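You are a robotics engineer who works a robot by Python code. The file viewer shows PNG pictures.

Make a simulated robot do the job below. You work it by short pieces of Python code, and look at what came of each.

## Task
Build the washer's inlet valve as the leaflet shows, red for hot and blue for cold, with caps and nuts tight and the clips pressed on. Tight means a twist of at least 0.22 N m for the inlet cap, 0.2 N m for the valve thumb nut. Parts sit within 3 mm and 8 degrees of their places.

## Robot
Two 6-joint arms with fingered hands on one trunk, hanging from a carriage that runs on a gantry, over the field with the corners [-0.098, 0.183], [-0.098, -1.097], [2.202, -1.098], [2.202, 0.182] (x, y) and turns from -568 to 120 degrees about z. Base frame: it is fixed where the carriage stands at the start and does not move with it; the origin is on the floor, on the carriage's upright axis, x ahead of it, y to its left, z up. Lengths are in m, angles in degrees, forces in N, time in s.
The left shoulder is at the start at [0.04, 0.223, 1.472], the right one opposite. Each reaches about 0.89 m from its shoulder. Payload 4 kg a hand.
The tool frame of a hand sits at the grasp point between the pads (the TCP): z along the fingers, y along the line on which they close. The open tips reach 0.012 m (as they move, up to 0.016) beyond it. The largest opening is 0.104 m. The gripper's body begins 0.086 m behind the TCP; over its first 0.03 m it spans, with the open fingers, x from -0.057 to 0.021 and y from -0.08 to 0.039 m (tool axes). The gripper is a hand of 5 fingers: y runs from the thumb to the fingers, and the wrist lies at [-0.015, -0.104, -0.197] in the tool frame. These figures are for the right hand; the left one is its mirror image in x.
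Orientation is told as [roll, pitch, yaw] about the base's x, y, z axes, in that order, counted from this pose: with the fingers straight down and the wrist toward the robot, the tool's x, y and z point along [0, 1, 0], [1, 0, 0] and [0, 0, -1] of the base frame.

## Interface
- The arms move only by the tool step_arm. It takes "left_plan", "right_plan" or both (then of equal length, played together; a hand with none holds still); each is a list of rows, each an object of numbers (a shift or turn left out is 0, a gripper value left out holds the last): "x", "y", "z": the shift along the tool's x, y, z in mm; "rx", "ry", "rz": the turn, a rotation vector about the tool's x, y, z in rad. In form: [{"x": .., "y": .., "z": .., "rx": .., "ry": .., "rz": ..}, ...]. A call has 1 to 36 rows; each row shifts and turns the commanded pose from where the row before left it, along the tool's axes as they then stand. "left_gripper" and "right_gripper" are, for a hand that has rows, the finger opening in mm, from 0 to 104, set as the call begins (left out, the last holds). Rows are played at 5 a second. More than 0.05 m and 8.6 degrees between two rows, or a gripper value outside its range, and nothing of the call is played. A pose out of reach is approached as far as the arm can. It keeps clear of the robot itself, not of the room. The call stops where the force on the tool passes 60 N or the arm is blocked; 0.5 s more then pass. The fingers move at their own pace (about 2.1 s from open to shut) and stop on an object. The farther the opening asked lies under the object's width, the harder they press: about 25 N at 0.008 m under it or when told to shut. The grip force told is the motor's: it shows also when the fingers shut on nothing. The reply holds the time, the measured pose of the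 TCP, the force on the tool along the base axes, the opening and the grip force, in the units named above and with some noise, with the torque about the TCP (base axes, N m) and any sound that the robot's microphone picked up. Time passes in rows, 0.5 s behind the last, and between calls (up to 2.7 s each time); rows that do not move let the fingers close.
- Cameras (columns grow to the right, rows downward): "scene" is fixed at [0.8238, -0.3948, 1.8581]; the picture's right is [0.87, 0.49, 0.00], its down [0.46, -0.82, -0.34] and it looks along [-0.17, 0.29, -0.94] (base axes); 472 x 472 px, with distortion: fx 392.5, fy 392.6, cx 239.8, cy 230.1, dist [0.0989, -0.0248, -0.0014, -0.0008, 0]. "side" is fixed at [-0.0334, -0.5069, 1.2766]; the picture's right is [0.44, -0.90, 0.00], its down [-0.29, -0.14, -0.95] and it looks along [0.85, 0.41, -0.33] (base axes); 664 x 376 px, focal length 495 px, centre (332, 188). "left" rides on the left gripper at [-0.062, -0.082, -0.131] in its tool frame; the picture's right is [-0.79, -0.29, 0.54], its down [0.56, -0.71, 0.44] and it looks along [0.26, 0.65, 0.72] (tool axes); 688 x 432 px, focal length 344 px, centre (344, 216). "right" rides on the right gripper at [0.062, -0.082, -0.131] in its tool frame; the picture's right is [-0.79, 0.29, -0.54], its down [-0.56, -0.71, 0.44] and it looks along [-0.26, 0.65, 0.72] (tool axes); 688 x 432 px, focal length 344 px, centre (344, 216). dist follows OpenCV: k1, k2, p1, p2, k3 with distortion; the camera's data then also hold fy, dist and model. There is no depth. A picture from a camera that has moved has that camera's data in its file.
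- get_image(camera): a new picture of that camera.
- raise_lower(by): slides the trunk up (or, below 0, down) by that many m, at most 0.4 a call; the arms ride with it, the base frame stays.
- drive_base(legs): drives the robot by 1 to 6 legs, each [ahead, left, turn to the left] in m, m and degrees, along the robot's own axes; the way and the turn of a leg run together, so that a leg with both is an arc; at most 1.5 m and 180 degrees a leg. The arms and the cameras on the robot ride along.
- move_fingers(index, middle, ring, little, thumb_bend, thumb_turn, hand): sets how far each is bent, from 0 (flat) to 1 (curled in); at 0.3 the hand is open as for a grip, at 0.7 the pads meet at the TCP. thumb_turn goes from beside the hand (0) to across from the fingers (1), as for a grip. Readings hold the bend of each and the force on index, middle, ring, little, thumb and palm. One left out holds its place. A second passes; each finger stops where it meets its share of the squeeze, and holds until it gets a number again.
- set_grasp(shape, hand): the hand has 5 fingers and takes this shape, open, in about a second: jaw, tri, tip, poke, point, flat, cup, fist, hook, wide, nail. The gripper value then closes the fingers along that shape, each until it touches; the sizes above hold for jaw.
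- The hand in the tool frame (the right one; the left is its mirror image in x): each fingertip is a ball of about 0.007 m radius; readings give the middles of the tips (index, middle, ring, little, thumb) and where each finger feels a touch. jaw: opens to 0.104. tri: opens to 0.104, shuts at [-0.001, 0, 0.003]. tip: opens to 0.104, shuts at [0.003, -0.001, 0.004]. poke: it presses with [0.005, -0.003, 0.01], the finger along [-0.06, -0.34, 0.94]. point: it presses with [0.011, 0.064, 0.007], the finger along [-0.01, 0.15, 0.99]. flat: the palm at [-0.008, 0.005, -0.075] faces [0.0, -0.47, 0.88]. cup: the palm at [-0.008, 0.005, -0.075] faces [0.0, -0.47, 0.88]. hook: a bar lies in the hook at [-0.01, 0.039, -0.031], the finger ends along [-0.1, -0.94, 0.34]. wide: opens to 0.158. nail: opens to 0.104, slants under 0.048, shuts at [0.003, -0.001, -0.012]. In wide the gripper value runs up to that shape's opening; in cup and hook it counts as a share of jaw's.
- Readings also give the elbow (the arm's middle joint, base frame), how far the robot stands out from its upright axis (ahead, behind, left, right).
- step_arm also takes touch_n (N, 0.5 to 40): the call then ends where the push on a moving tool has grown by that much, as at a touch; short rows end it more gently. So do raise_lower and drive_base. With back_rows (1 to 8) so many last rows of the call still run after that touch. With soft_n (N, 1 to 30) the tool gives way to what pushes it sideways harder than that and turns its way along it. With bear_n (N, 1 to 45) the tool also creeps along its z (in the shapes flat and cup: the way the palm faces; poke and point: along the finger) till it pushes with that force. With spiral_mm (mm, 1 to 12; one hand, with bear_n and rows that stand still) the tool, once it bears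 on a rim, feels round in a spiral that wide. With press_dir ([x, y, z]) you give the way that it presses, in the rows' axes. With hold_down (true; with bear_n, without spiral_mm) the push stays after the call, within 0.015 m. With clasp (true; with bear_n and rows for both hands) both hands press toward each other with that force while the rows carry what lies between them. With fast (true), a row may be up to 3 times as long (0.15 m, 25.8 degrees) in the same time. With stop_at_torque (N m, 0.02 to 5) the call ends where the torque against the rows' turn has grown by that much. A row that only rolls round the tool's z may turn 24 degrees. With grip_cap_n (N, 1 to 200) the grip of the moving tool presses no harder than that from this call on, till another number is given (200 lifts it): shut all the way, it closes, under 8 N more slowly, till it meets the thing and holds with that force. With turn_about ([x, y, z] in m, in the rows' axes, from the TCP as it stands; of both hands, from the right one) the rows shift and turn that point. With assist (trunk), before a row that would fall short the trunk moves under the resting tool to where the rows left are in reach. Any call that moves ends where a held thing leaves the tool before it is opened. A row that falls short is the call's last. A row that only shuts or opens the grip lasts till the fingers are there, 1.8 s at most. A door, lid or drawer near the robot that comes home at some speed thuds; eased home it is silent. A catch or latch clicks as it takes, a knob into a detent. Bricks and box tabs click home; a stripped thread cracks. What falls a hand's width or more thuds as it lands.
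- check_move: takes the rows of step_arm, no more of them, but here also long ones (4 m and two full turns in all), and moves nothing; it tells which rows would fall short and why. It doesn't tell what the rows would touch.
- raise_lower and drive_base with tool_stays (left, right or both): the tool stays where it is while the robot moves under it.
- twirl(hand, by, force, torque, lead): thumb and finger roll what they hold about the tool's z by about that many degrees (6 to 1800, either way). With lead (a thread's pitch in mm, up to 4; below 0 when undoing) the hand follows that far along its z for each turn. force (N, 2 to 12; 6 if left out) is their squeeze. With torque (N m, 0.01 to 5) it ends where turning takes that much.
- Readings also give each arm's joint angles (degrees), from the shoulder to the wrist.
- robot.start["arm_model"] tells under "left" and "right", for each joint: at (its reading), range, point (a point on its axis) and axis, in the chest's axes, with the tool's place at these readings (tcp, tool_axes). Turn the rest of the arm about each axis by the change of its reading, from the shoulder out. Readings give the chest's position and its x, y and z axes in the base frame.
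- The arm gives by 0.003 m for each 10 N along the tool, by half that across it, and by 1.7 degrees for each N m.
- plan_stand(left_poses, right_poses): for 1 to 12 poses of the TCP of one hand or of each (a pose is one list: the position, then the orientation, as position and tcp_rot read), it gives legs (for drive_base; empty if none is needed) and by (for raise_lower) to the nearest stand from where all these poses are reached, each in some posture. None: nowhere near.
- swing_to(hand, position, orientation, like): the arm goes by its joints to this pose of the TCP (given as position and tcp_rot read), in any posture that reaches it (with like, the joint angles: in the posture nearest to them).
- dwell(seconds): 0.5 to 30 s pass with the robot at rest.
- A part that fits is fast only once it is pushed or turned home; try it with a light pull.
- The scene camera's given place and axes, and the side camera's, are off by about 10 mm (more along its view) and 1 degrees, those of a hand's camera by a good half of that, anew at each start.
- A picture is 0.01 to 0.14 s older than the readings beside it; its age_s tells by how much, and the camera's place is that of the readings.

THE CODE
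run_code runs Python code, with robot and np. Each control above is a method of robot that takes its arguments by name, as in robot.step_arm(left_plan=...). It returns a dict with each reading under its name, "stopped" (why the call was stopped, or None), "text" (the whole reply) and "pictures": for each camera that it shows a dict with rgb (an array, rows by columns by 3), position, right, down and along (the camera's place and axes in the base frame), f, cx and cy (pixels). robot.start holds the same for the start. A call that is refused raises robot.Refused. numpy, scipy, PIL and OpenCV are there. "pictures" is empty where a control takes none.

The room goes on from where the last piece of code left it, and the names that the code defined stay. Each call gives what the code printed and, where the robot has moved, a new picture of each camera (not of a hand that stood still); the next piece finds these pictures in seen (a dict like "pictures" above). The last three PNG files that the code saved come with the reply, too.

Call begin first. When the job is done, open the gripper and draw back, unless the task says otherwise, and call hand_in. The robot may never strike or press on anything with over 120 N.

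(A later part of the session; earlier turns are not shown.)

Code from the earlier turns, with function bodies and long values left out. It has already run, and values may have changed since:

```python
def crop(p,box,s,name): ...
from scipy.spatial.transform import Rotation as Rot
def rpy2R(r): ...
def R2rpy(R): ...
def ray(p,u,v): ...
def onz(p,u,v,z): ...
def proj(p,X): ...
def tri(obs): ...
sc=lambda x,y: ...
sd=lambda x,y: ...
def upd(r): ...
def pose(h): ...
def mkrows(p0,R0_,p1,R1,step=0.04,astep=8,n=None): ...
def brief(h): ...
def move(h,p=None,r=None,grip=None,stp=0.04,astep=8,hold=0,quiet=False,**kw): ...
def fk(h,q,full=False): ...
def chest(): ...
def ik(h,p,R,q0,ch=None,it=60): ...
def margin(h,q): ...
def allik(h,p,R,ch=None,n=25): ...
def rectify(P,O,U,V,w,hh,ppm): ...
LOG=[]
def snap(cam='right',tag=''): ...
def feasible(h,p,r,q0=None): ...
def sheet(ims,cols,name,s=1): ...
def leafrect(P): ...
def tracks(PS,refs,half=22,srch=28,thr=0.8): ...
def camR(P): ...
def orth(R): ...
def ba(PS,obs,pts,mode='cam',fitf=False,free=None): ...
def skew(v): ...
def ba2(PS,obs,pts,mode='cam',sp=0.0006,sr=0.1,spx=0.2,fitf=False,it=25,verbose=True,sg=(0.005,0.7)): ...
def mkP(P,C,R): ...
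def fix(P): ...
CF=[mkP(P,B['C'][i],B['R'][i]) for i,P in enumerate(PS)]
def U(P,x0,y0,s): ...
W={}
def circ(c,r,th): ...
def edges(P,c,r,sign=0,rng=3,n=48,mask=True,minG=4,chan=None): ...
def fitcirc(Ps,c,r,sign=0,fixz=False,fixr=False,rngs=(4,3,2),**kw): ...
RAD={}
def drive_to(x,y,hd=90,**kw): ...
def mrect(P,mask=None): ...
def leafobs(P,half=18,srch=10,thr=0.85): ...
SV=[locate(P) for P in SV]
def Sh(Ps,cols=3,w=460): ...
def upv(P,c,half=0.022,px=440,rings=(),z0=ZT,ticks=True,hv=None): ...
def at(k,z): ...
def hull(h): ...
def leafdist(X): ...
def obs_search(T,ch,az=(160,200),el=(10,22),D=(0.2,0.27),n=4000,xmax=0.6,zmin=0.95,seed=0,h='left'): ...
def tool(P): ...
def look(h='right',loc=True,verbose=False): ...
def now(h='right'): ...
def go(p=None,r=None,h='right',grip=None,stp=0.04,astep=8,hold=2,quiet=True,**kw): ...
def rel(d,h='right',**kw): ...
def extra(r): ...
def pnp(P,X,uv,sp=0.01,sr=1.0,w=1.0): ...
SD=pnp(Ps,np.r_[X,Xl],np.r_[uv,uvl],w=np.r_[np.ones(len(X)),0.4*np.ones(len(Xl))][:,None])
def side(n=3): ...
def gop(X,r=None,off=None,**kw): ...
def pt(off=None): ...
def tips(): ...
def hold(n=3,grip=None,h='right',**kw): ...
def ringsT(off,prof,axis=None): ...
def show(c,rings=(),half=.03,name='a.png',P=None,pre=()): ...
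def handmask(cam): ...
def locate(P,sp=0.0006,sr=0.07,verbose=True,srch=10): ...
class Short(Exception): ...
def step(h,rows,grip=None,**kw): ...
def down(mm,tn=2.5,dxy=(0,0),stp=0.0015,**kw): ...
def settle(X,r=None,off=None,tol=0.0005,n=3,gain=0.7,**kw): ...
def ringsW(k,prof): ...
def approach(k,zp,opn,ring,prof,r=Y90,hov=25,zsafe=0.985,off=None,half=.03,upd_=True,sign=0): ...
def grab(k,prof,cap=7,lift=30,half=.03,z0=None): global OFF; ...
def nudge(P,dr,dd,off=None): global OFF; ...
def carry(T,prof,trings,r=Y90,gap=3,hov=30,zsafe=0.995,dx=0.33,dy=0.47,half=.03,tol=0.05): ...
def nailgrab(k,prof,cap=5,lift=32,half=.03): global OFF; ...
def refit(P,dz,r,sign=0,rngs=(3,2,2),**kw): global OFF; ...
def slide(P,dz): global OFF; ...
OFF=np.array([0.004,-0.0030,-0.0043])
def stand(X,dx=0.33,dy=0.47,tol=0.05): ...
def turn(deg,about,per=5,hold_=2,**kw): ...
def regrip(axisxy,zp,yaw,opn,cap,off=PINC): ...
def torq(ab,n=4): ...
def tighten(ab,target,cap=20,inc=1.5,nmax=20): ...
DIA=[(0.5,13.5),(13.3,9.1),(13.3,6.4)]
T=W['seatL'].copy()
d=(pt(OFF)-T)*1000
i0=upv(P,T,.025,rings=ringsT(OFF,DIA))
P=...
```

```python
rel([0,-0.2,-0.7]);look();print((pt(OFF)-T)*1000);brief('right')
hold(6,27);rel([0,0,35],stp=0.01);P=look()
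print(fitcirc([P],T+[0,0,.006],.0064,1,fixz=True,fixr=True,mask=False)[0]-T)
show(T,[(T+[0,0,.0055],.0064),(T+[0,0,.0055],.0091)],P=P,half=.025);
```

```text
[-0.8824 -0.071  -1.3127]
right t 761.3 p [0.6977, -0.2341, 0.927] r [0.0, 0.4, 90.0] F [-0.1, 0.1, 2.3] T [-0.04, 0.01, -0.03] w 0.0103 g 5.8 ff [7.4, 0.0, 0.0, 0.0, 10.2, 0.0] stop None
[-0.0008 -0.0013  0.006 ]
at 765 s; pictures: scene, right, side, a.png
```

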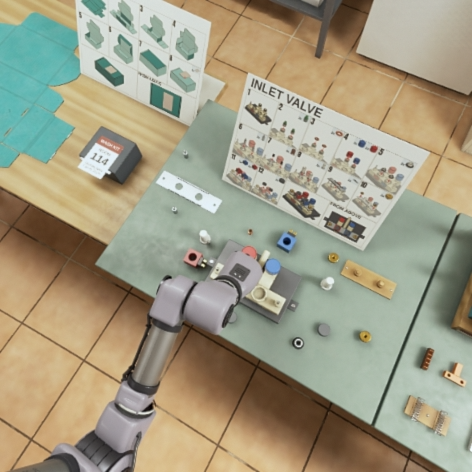

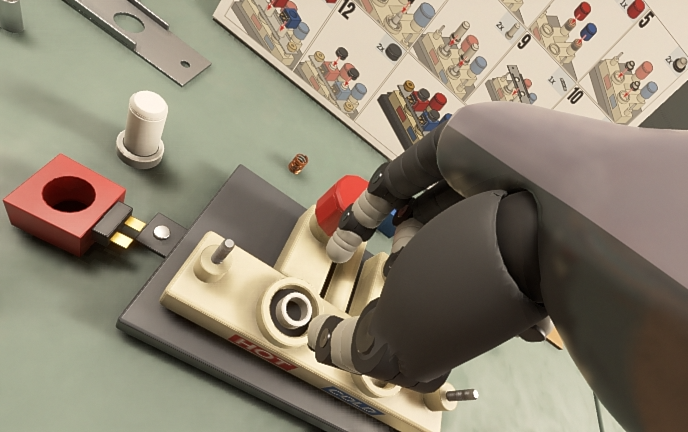

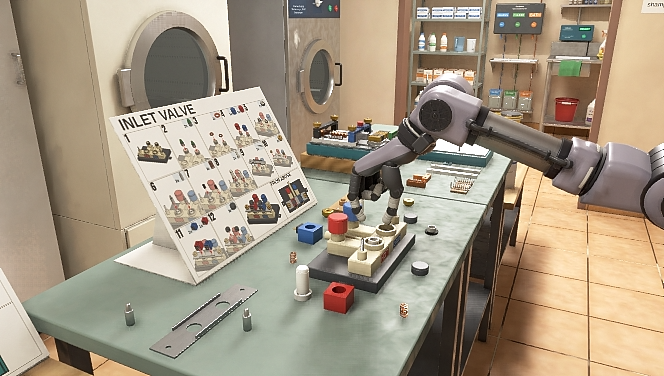

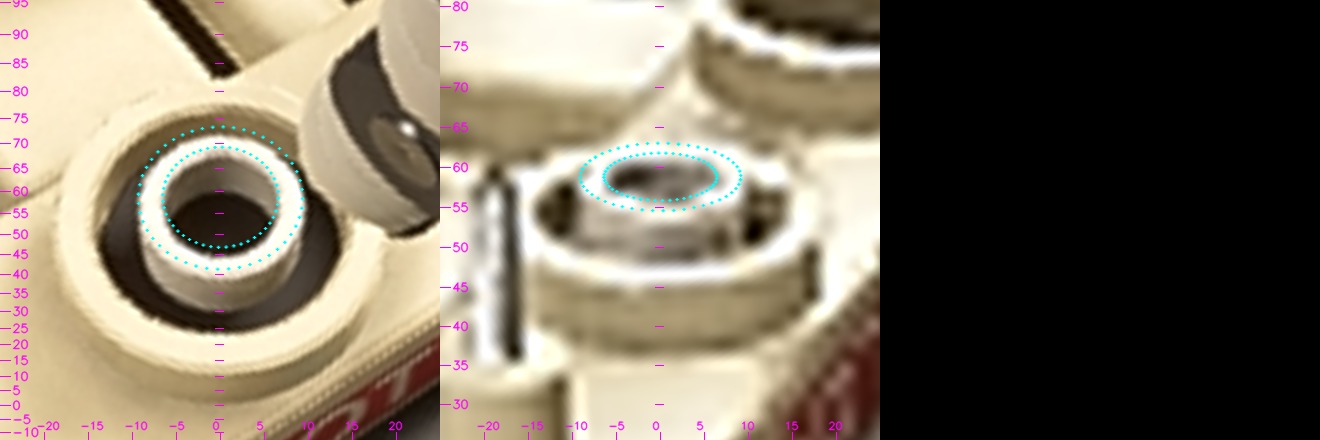

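```python
VL=[P]
go([0.73,-0.235,0.99]);VL.append(look())
c,rr,e,n=fitcirc([SV[6]]+LOG[-1:]*0+[CF[3]],np.array([0.8935,-0.2864,0.8733]),.0064,1);print(c,rr,e,n);W['diaB']=c
stand(W['diaB'],dx=0.34,dy=0.45);look()
approach('diaB',11.8,32,(13.3,6.4),DIA,zsafe=0.98,sign=1,off=np.array([0.0036,-0.0005,0.0036]));brief('right')
```

```text
[ 0.8935 -0.2858  0.8717] 0.0064181363193726165 0.19452693640604835 2
base [0.5529, -0.7354, 1.4144] None
fit shift [-0.45 -0.24  0.  ] res 0.12
settled err mm [ 0.08 -0.04 -0.27] rpy [ 0.23 -0.22 90.11]
settled err mm [0.29 0.42 0.15] rpy [ 0.26 -0.2  90.11]
(array([0.007 , 0.0219, 0.004 ]), array([ 0.    , -0.024 ,  0.0029]))
right t 777.1 p [0.8981, -0.2852, 0.8752] r [0.2, -0.2, 90.1] F [-0.8, -0.8, 0.9] T [0.02, -0.03, 0.02] w 0.0325 g 0.0 ff [0.0, 0.1, 0.1, 0.0, 0.0, 0.0] stop None
at 777 s; pictures: scene, right, left, side, a.png
```

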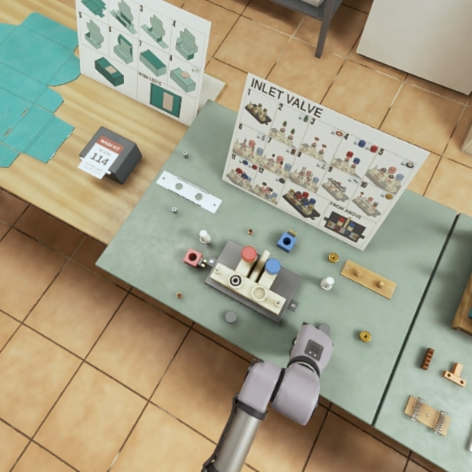

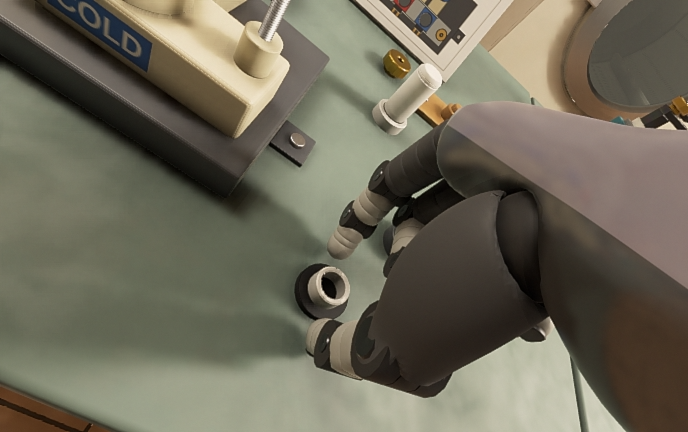

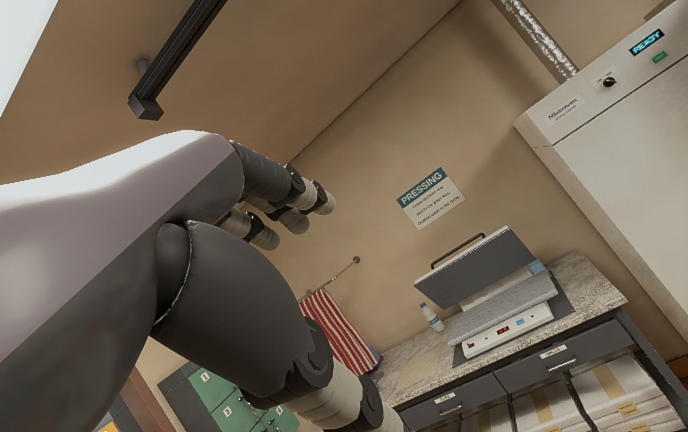

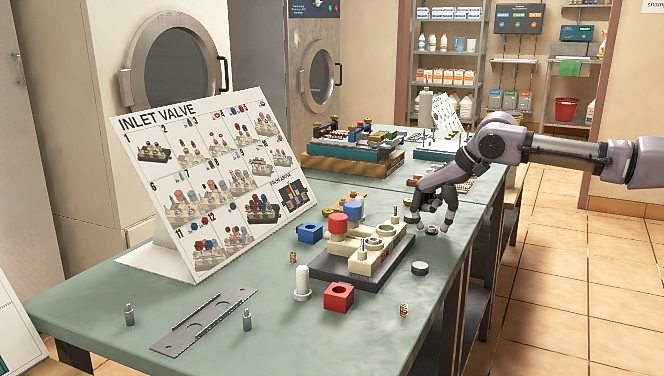

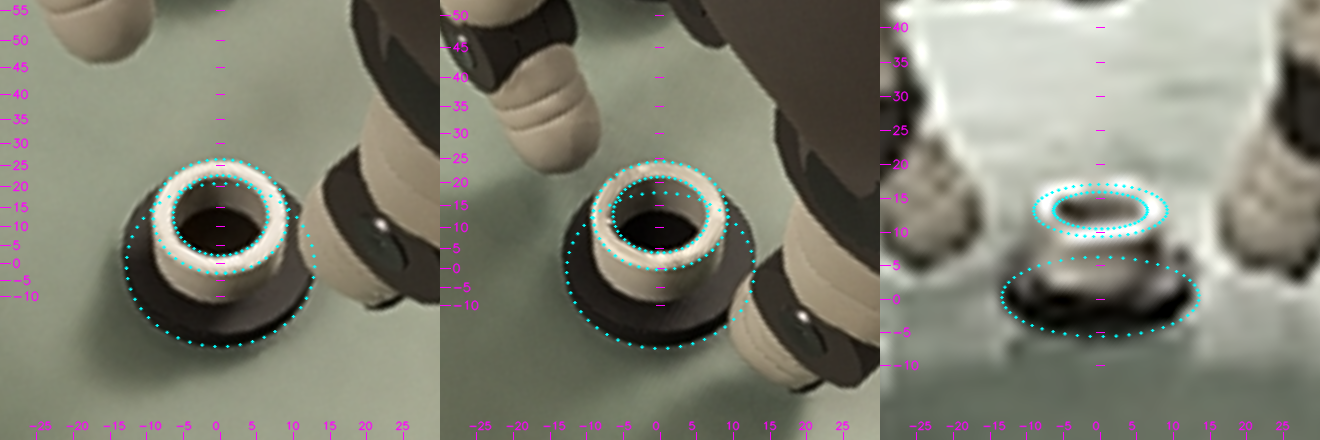

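```python
P=grab('diaB',DIA,cap=6,half=.025)
refit(P,13.3,6.4,sign=1);slide(P,-0.5)
T=W['seatR'].copy()
P=carry(T,DIA,[(T,RAD['seatL'])],zsafe=0.985,dx=0.34,dy=0.48,half=.028,gap=2.5,hov=25);VL.append(P)
```

```text
right t 779.6 p [0.898, -0.2852, 0.8753] r [0.3, -0.2, 90.1] F [0.0, 1.1, 0.0] T [0.0, 0.01, -0.02] w 0.0135 g 6.5 ff [5.2, 0.0, 0.0, 0.1, 5.2, 0.1] stop None
(array([0.0071, 0.0133, 0.0039]), array([-0.0017, -0.0128,  0.0027])) ['right_touch: [[0.0058, 0.0089, 0.0039], -, -, -, [-0.0001, -0.0069, 0.0025]]']
OFF [ 0.0038 -0.001   0.0156]
right t 780.9 p [0.8965, -0.2858, 0.9051] r [0.2, -0.2, 90.1] F [-0.2, -0.3, -1.0] T [0.02, -0.03, 0.05] w 0.0134 g 6.6 ff [5.2, 0.1, 0.1, 0.0, 5.2, 0.1] stop None
refit [0.19 1.53 0.  ] 0.25
OFF [0.0037 0.0006 0.0156]
OFF [0.0035 0.0008 0.0161]
base [0.4198, -0.7129, 1.4146] None
loc n 49 2 d [ 0.16 -0.88 -0.01] [0.   0.01 0.06]
settled err mm [-0.08  0.12  0.53] rpy [ 0.03  0.26 90.02]
settled err mm [ 0.16  0.39 -0.06] rpy [ 0.02  0.25 90.02]
right t 789.9 p [0.7628, -0.2347, 0.9321] r [-0.1, 0.2, 90.0] F [-0.1, 0.2, 0.6] T [-0.02, 0.01, -0.01] w 0.0135 g 5.7 ff [5.1, 0.0, 0.1, 0.0, 5.1, 0.0] stop None
at 790 s; pictures: scene, right, left, side, b.png, a.png
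```

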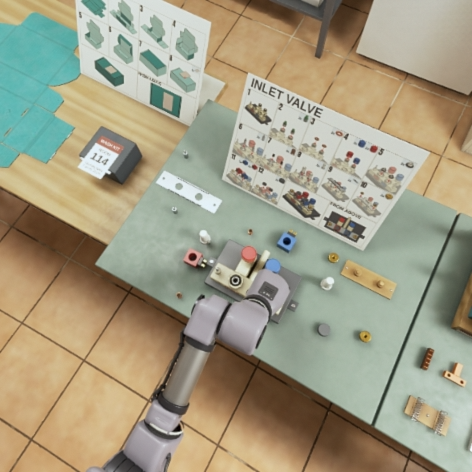

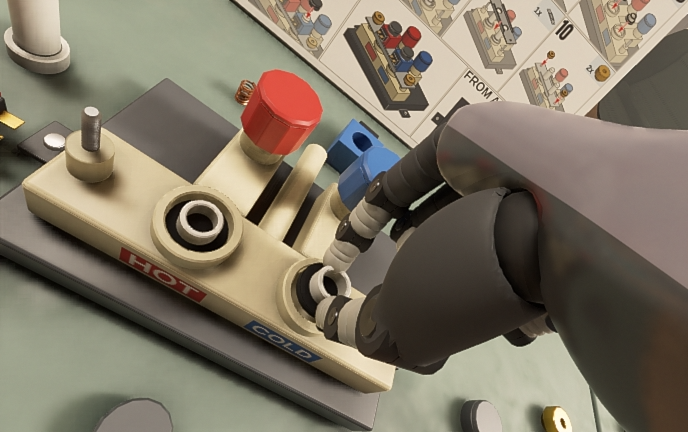

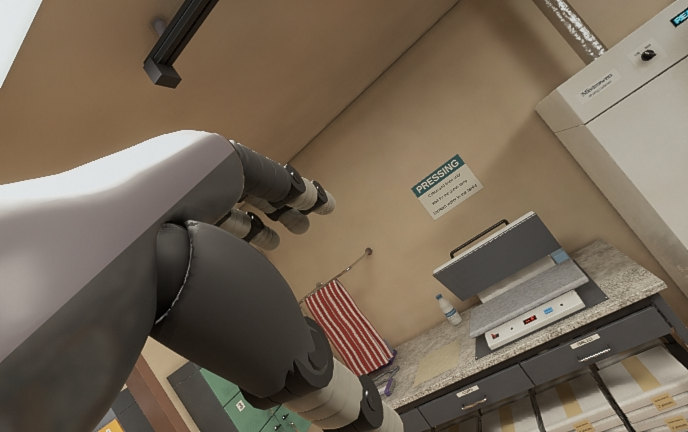

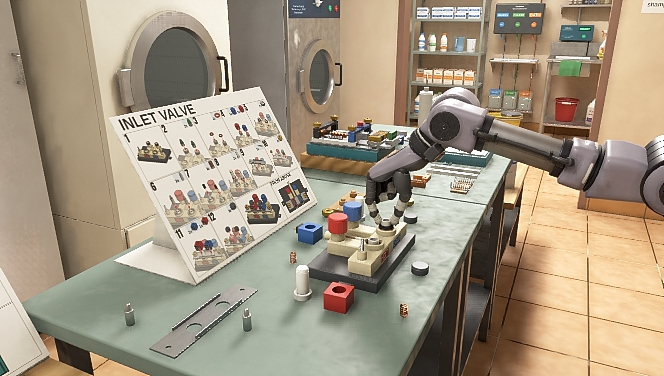

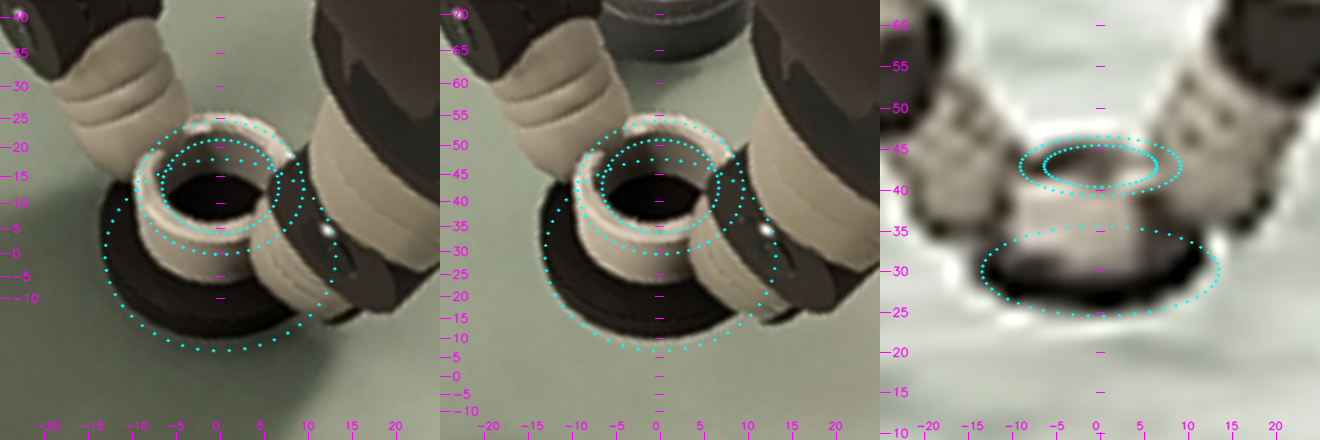

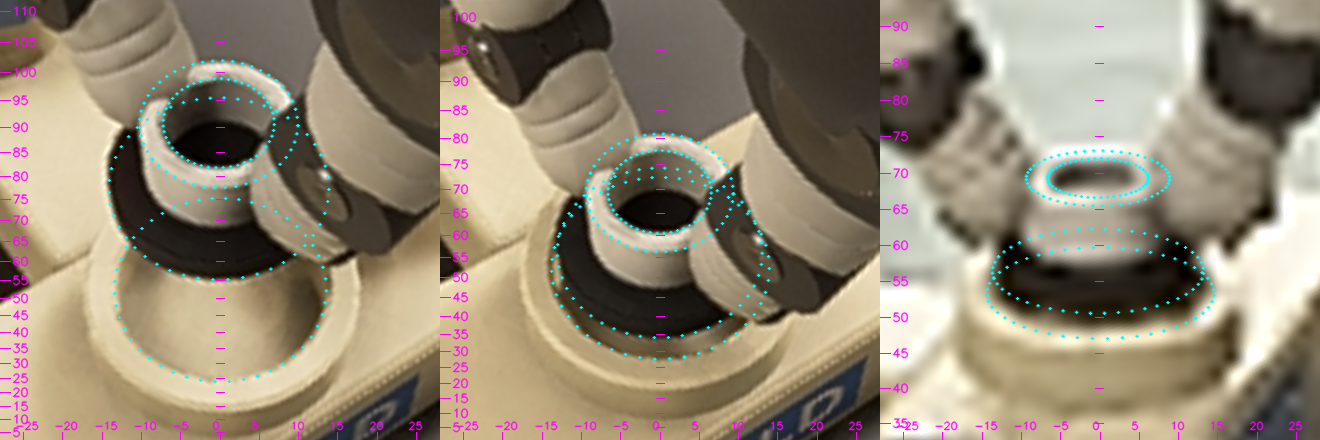

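```python
r=down(12,tn=2,stp=0.001,dxy=(-0.2,-0.5));rel([0,0,-0.5]);P=look();d=(pt(OFF)-T)*1000;print(d);brief('right')
show(T,ringsT(OFF,DIA),P=P,half=.025);
```

```text
right t 792.1 p [0.762, -0.2354, 0.9254] r [-0.1, 0.2, 90.0] F [-0.2, -0.4, 0.0] T [-0.06, -0.01, -0.04] w 0.0141 g 6.2 ff [5.3, 0.0, 0.0, 0.1, 6.2, 0.1] stop stopped in row 8 (right hand): the force on the tool changed by as much as was asked; the commanded pose now lies on the row's line, as far along as the tool got
[ 0.8065 -0.1287 -2.1273]
right t 792.8 p [0.7633, -0.2352, 0.9278] r [-0.1, 0.2, 90.0] F [0.3, -0.4, 1.8] T [-0.03, -0.01, -0.01] w 0.0141 g 6.5 ff [5.5, 0.1, 0.0, 0.0, 7.4, 0.0] stop None
at 793 s; pictures: scene, right, side, a.png
```

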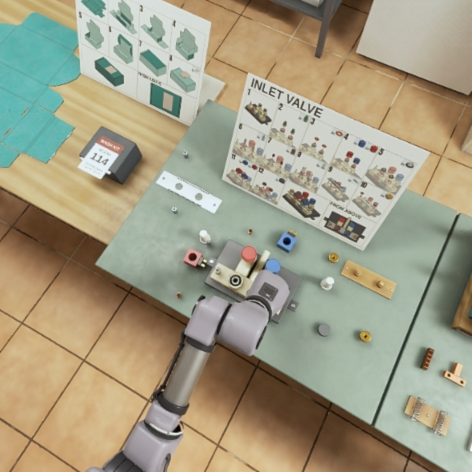

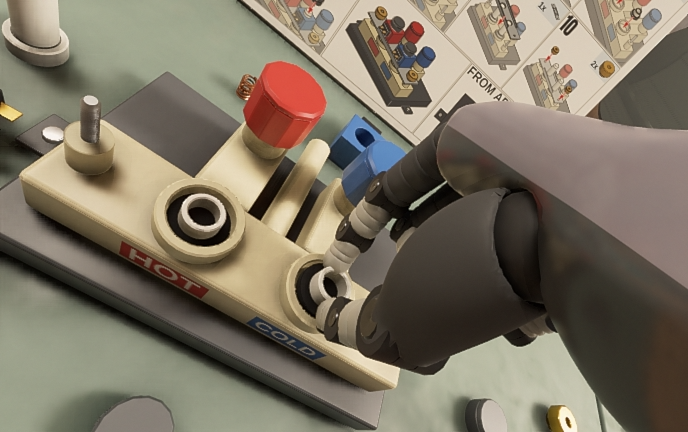

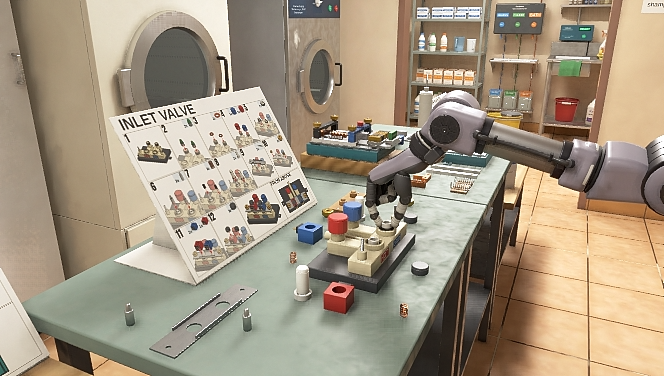

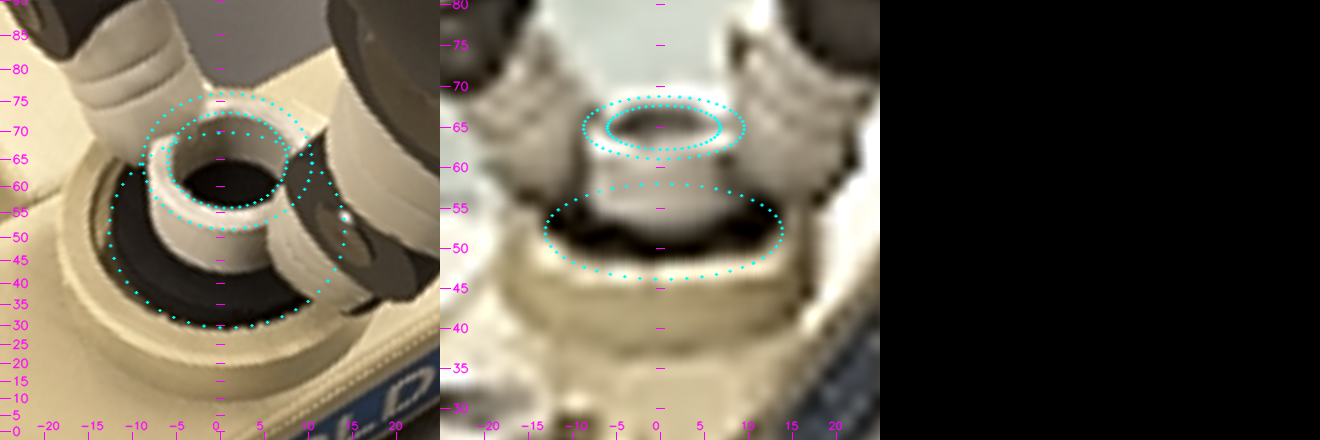

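```python
rel([-0.5,0,0]);hold(6,27);rel([0,0,40],stp=0.01);P=look();VR=[P]
def views(lst,**kw):
    out=[]
    for p,r in lst:
        go(p,r,hold=3,**kw);out.append(look())
    return out
VR+=views([([0.80,-0.235,0.985],[0,0,90]),([0.79,-0.26,0.985],[0,0,60]),([0.78,-0.19,0.99],[0,0,120]),([0.74,-0.22,0.99],[0,0,90])])
for k in 'LR':
    c,rr,e,n=fitcirc(VR+(VL if k=='L' else []),W['seat'+k]+[0,0,.0045],.0064,1);print(k,(c-W['seat'+k])*1000,rr,e,n);W['cup'+k]=c
    print(' outer',fitcirc(VR,c,.009,-1))
Q=side()
sheet([upv(P,W['cup'+k],.022,rings=[(W['cup'+k],.0064),(W['cup'+k],.009)]) for k in 'LR' for P in(VR[1],VR[3],Q)],3,'a.png')
```

```text
L [-0.2501 -0.6159  4.3329] 0.006472098360668351 0.14094924357932648 7
 outer (array([ 0.6949, -0.2348,  0.9177]), np.float64(0.009133232716772615), 0.13977755261577723, 5)
R [ 0.7188 -0.1931  4.1836] 0.006442766046536703 0.13683917316188166 5
 outer (array([ 0.76  , -0.2343,  0.9176]), np.float64(0.009162007419770416), 0.11591637438447275, 5)
at 804 s; pictures: scene, right, side, a.png
```

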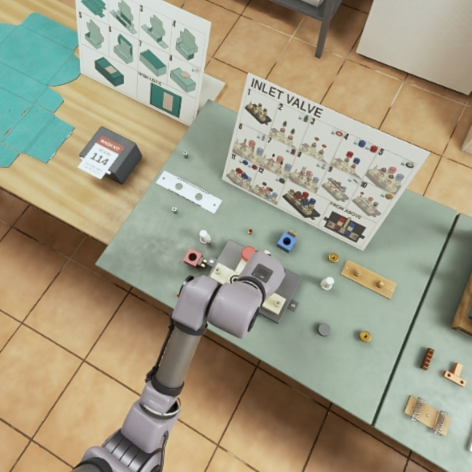

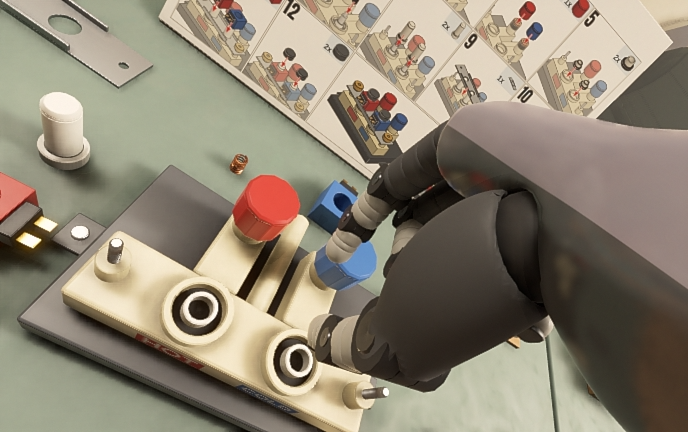

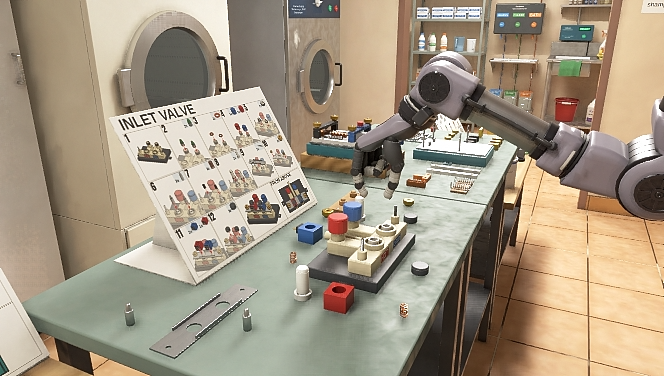

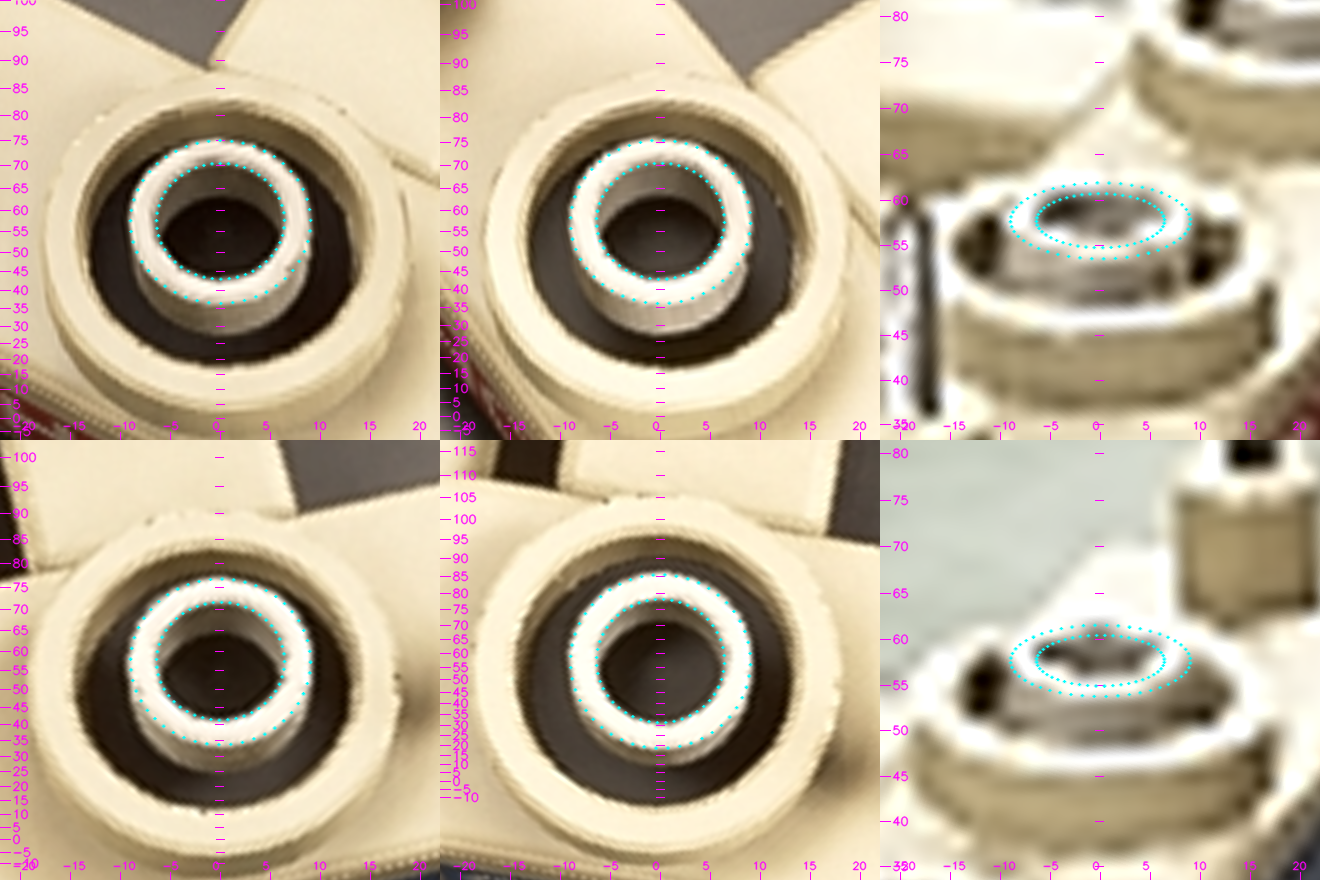

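```python
W['plA'][:2]=[0.3926,0.0192];W['plB'][:2]=[0.4547,-0.1392];W['sprA'][:2]=[0.5844,-0.3271];W['sprB'][:2]=[0.6597,-0.095];W['tubeA'][:2]=[0.5647,-0.168];W['coilR']=np.array([0.5667,-0.2296,0.8877]);W['clipA']=np.array([0.723,-0.311,0.8738])
PLG=[(0,5.6),(22.7,5.6),(32.5,2.8)]
stand(W['plB'],dx=0.33,dy=0.48);look()
approach('plB',19.5,23,(22.7,5.6),PLG,zsafe=0.97,half=.025);brief('right')
```

```text
base [0.1257, -0.7133, 1.4141] None
base [0.1246, -0.6196, 1.4148] None
fit shift [-0.22 -0.34 -0.  ] res 0.27
settled err mm [0.03 0.09 0.02] rpy [-0.19  0.07 89.99]
settled err mm [0.06 0.88 0.16] rpy [-0.19  0.   89.93]
(array([0.0069, 0.0178, 0.0038]), array([ 0.0004, -0.0193,  0.0032]))
right t 816.5 p [0.4572, -0.1379, 0.8831] r [-0.2, 0.1, 89.9] F [-0.4, 0.0, -0.1] T [0.01, 0.03, 0.02] w 0.0231 g 0.2 ff [0.0, 0.0, 0.0, 0.1, 0.0, 0.0] stop None
at 817 s; pictures: scene, right, left, side, a.png
```

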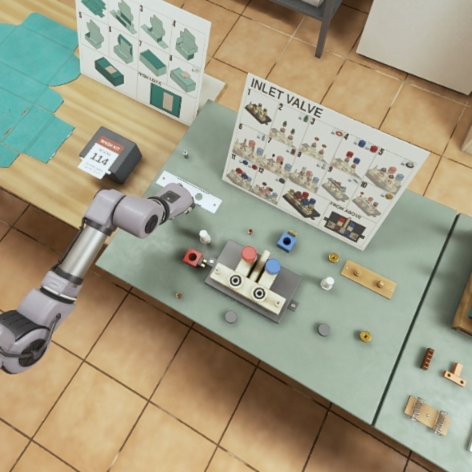

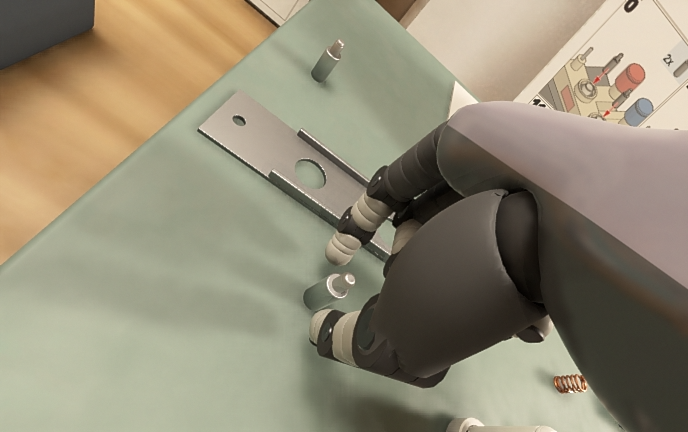

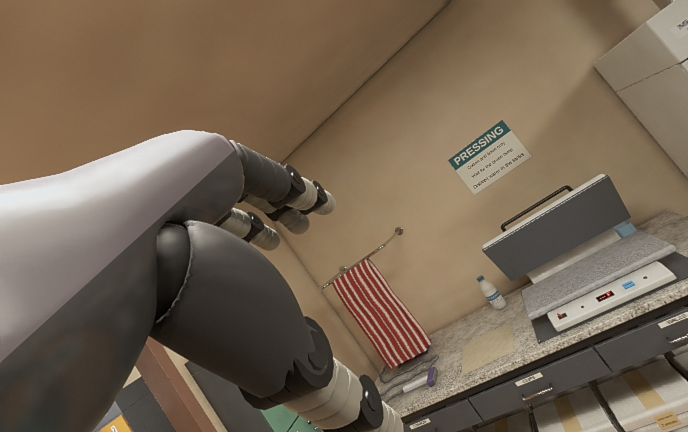

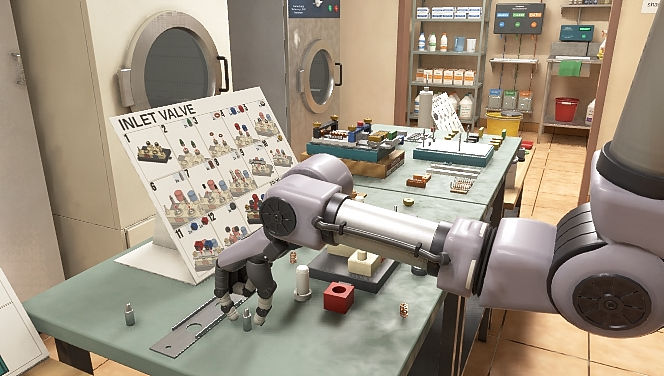

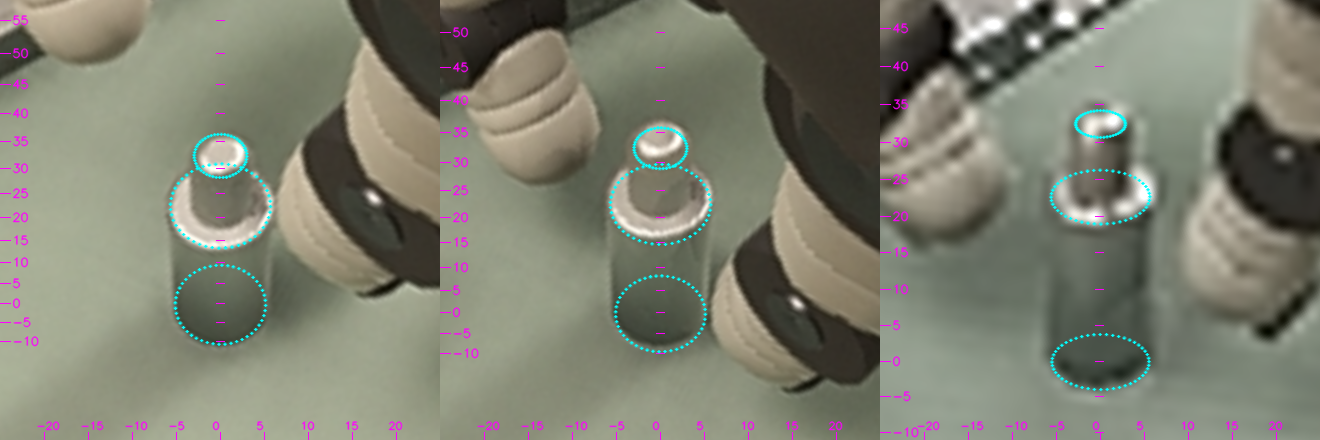

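```python
rel([0.2,-0.3,0])
P=grab('plB',PLG,cap=6,half=.025)
```

```text
right t 819.4 p [0.4578, -0.1403, 0.8826] r [-0.2, 0.1, 89.9] F [-0.5, 0.3, 0.5] T [0.01, 0.01, -0.03] w 0.0087 g 6.2 ff [5.3, 0.0, 0.0, 0.0, 5.3, 0.0] stop None
(array([0.0057, 0.0097, 0.0038]), array([-0.0013, -0.0113,  0.0033])) ['right_touch: [[0.0055, 0.0047, 0.0039], -, -, -, [0.0011, -0.0067, 0.004]]']
OFF [0.0041 0.0005 0.0239]
right t 820.7 p [0.4573, -0.1393, 0.9132] r [-0.2, 0.1, 89.9] F [0.4, 0.0, -0.3] T [0.05, -0.01, 0.01] w 0.0085 g 6.1 ff [5.5, 0.0, 0.0, 0.0, 5.4, 0.0] stop None
at 821 s; pictures: scene, right, side, b.png
```

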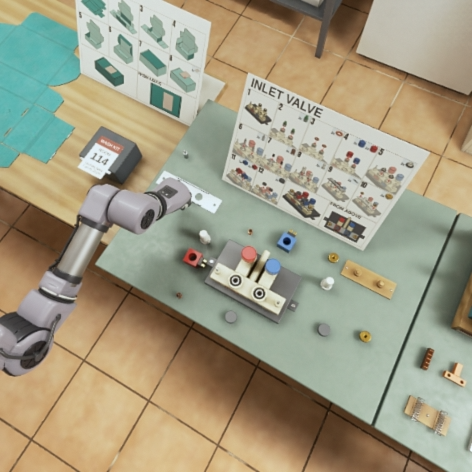

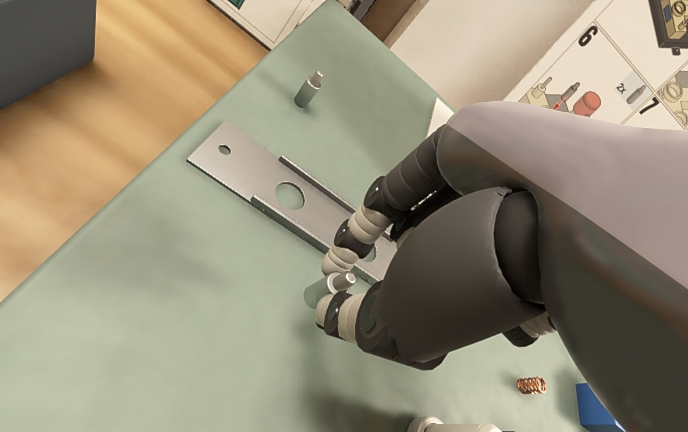

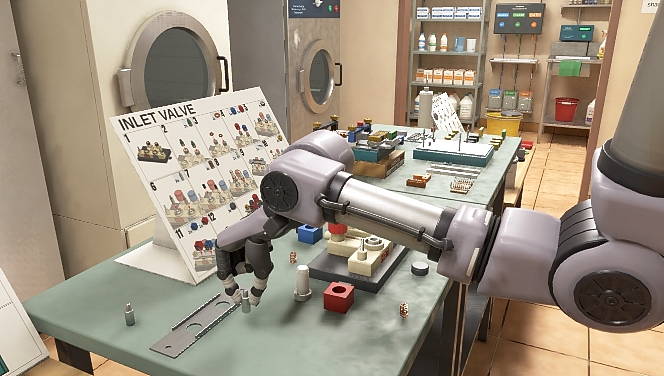

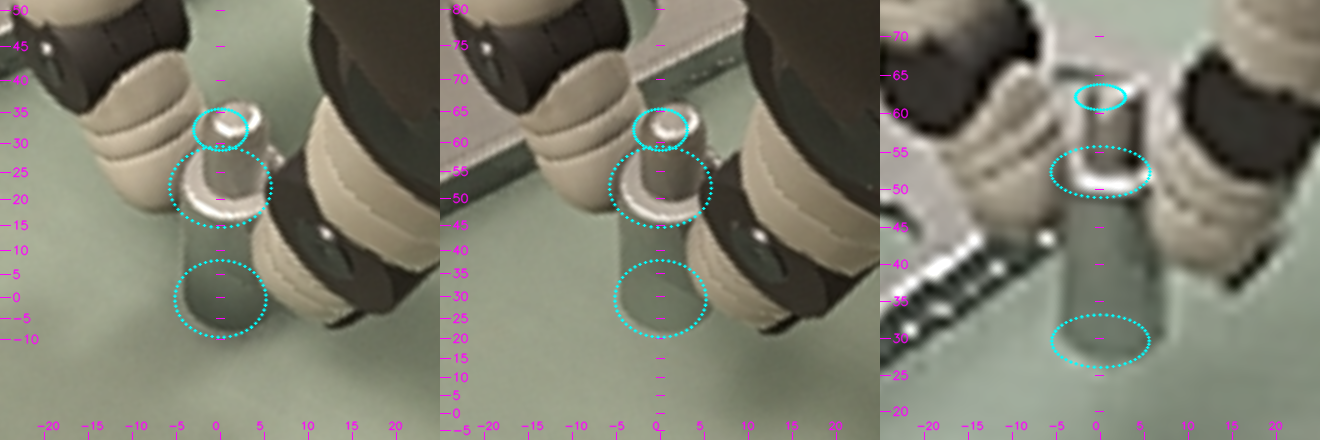

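```python
AX=np.array([0,0,-1.])
def ringsT(off,prof):
    p,R=now();c=p+R@off;a=R@AX
    return [(c+a*dz/1000,r/1000) for dz,r in prof]
def vaxes(P,c):
    a=c-P['position'];a/=np.linalg.norm(a);r=np.cross(a,[0,0,1.]);r/=np.linalg.norm(r);return r,np.cross(a,r)
def tilt(P,h_mm,dr_hand,dr_side):
    # top-minus-bottom sideways residuals (mm) over a height h_mm, in the two views
    global AX
    c=pt(OFF);xy=np.linalg.solve(np.array([vaxes(P,c)[0][:2],vaxes(SD,c)[0][:2]]),[dr_hand,dr_side])
    R=now()[1];a=R@AX+np.r_[xy/h_mm,0];AX=R.T@(a/np.linalg.norm(a));print('AX',AX,np.degrees(np.arccos(-AX[2])))
def upright(yaw=90):
    R=rpy2R([0,0,yaw]);a=R@AX
    return Rot.align_vectors([[0,0,1]],[a])[0].as_matrix()@R
nudge(P,0.5,-0.3)
T=W['cupL'].copy()
P=carry(T,PLG,[(T,.00645)],zsafe=0.995,dx=0.34,dy=0.48,half=.025,gap=4,hov=20)
```

```text
OFF [0.0035 0.0005 0.0239]
base [0.124, -0.7151, 1.4141] None
base [0.3548, -0.7134, 1.414] None
loc n 59 1 d [-0.25 -0.04  0.08] [ 0.04 -0.03 -0.01]
settled err mm [-0.85 -0.04 -0.22] rpy [ 0.07 -0.01 90.1 ]
settled err mm [ 0.25  0.31 -0.1 ] rpy [ 0.03 -0.01 90.11]
right t 832.2 p [0.6988, -0.235, 0.9458] r [0.0, 0.0, 90.1] F [0.1, 0.5, 0.2] T [0.02, 0.0, -0.01] w 0.0058 g 6.3 ff [5.6, 0.0, 0.0, 0.0, 5.7, 0.0] stop None
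at 832 s; pictures: scene, right, left, side, a.png
```

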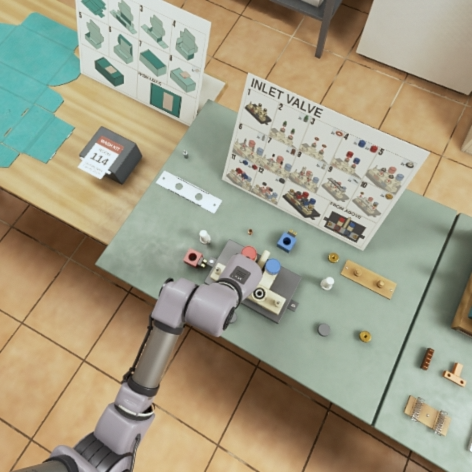

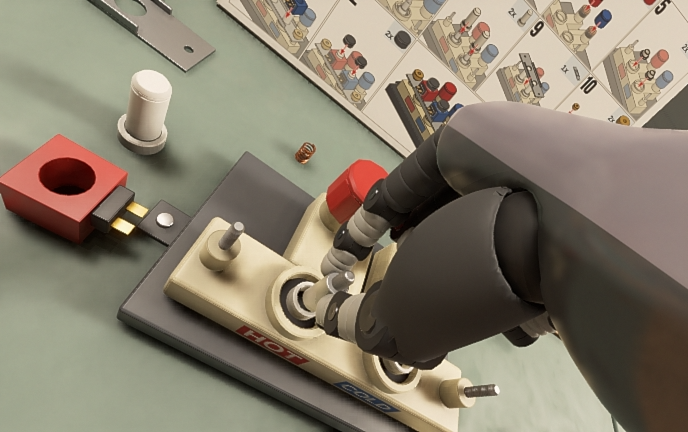

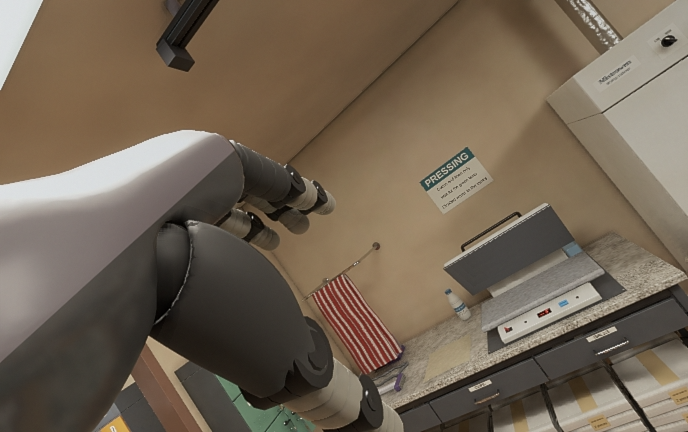

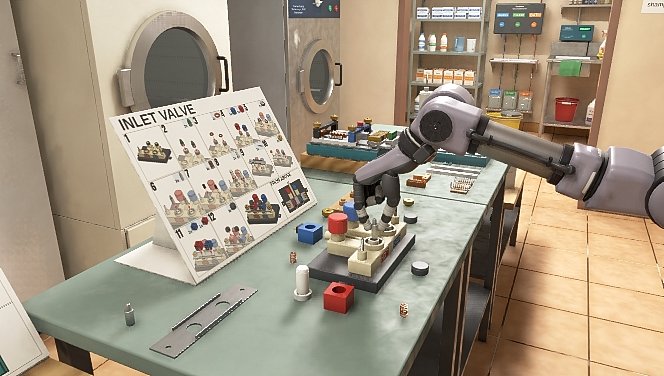

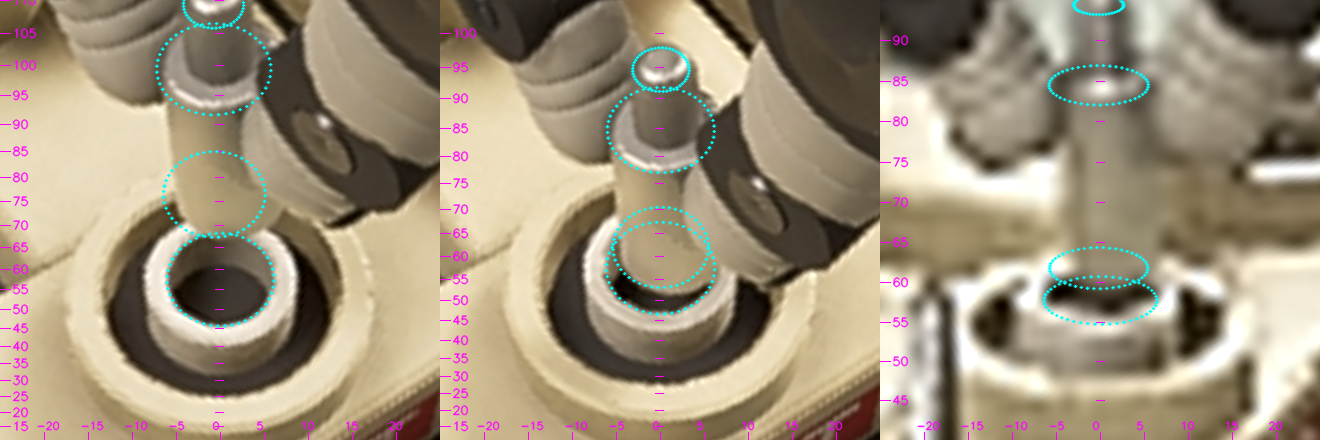

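```python
nudge(P,1.25,0.7);tilt(P,32,-0.85,-1.7)
Ru=upright();print(R2rpy(Ru))
gop(T+[0,0,.004],Ru,OFF,stp=0.003,astep=1.5);P=settle(T+[0,0,.003],None,OFF,tol=0.0004)
show(T+[0,0,.015],ringsT(OFF,PLG)+[(T,.00645)],P=P,half=.025);brief('right')
```

```text
OFF [ 0.0029 -0.0009  0.0239]
AX [-0.0101  0.0603 -0.9981] 3.503340149945811
[-0.5781 -3.4554 90.0174]
settled err mm [-0.35 -0.   -0.02] rpy [-0.67 -3.39 89.59]
right t 834.0 p [0.6968, -0.2346, 0.9443] r [-0.7, -3.4, 89.6] F [-0.5, 0.3, -0.6] T [0.0, -0.01, -0.03] w 0.0058 g 6.2 ff [5.6, 0.0, 0.0, 0.0, 5.6, 0.1] stop None
at 834 s; pictures: scene, right, side, a.png
```

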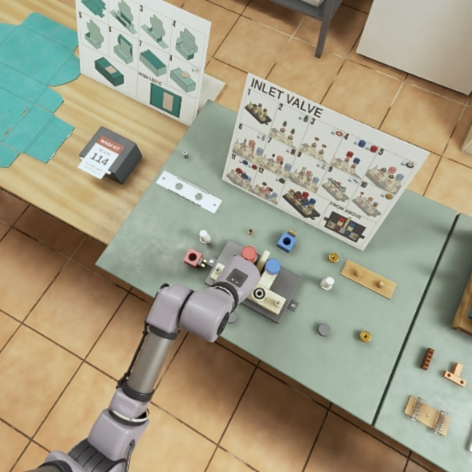

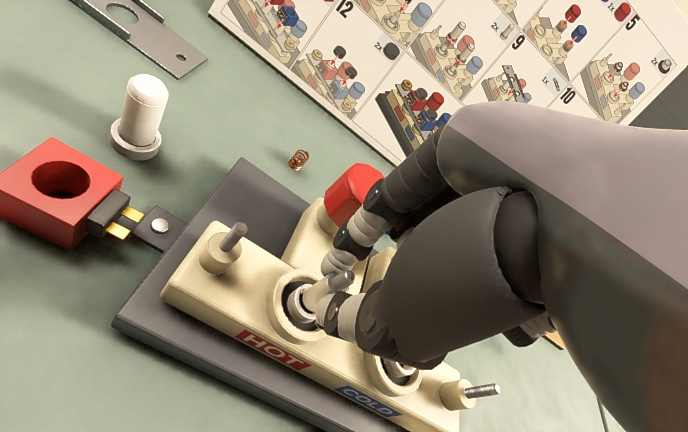

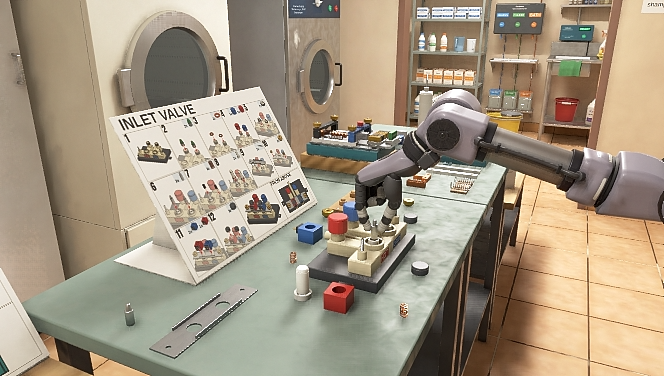

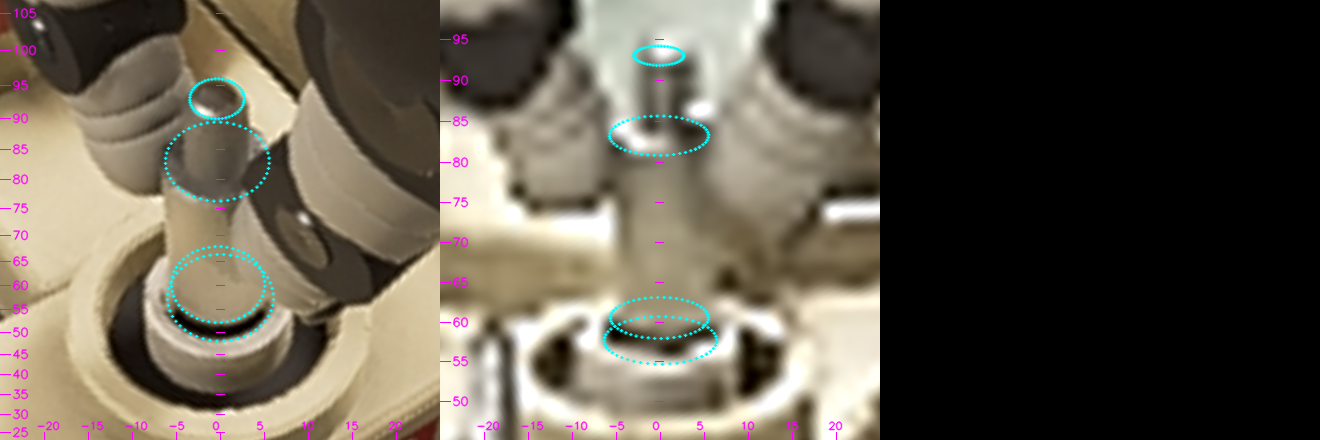

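```python
r=down(15,tn=1.5,stp=0.001,dxy=(0.2,0.2));P=look();d=(pt(OFF)-T)*1000;print(d)
i0=upv(P,T+[0,0,.005],.025,rings=ringsT(OFF,PLG))
if d[2]<-8:
    hold(6,24);rel([0,0,40],stp=0.008);P=look()
PL0=T-[0,0,.0102]
show(T+[0,0,.005],[(PL0+[0,0,z/1000],r/1000) for z,r in PLG[1:]],P=P,half=.025,pre=[i0]);
```

```text
right t 837.7 p [0.6975, -0.2341, 0.9337] r [-0.7, -3.4, 89.6] F [-0.4, -0.2, 0.6] T [0.04, -0.01, 0.02] w 0.0058 g 6.3 ff [5.7, 0.1, 0.0, 0.0, 5.8, 0.1] stop stopped in row 16 (right hand): the force on the tool changed by as much as was asked; the commanded pose now lies on the row's line, as far along as the tool got
[-0.0318  0.3923 -8.312 ]
at 842 s; pictures: scene, right, side, a.png
```

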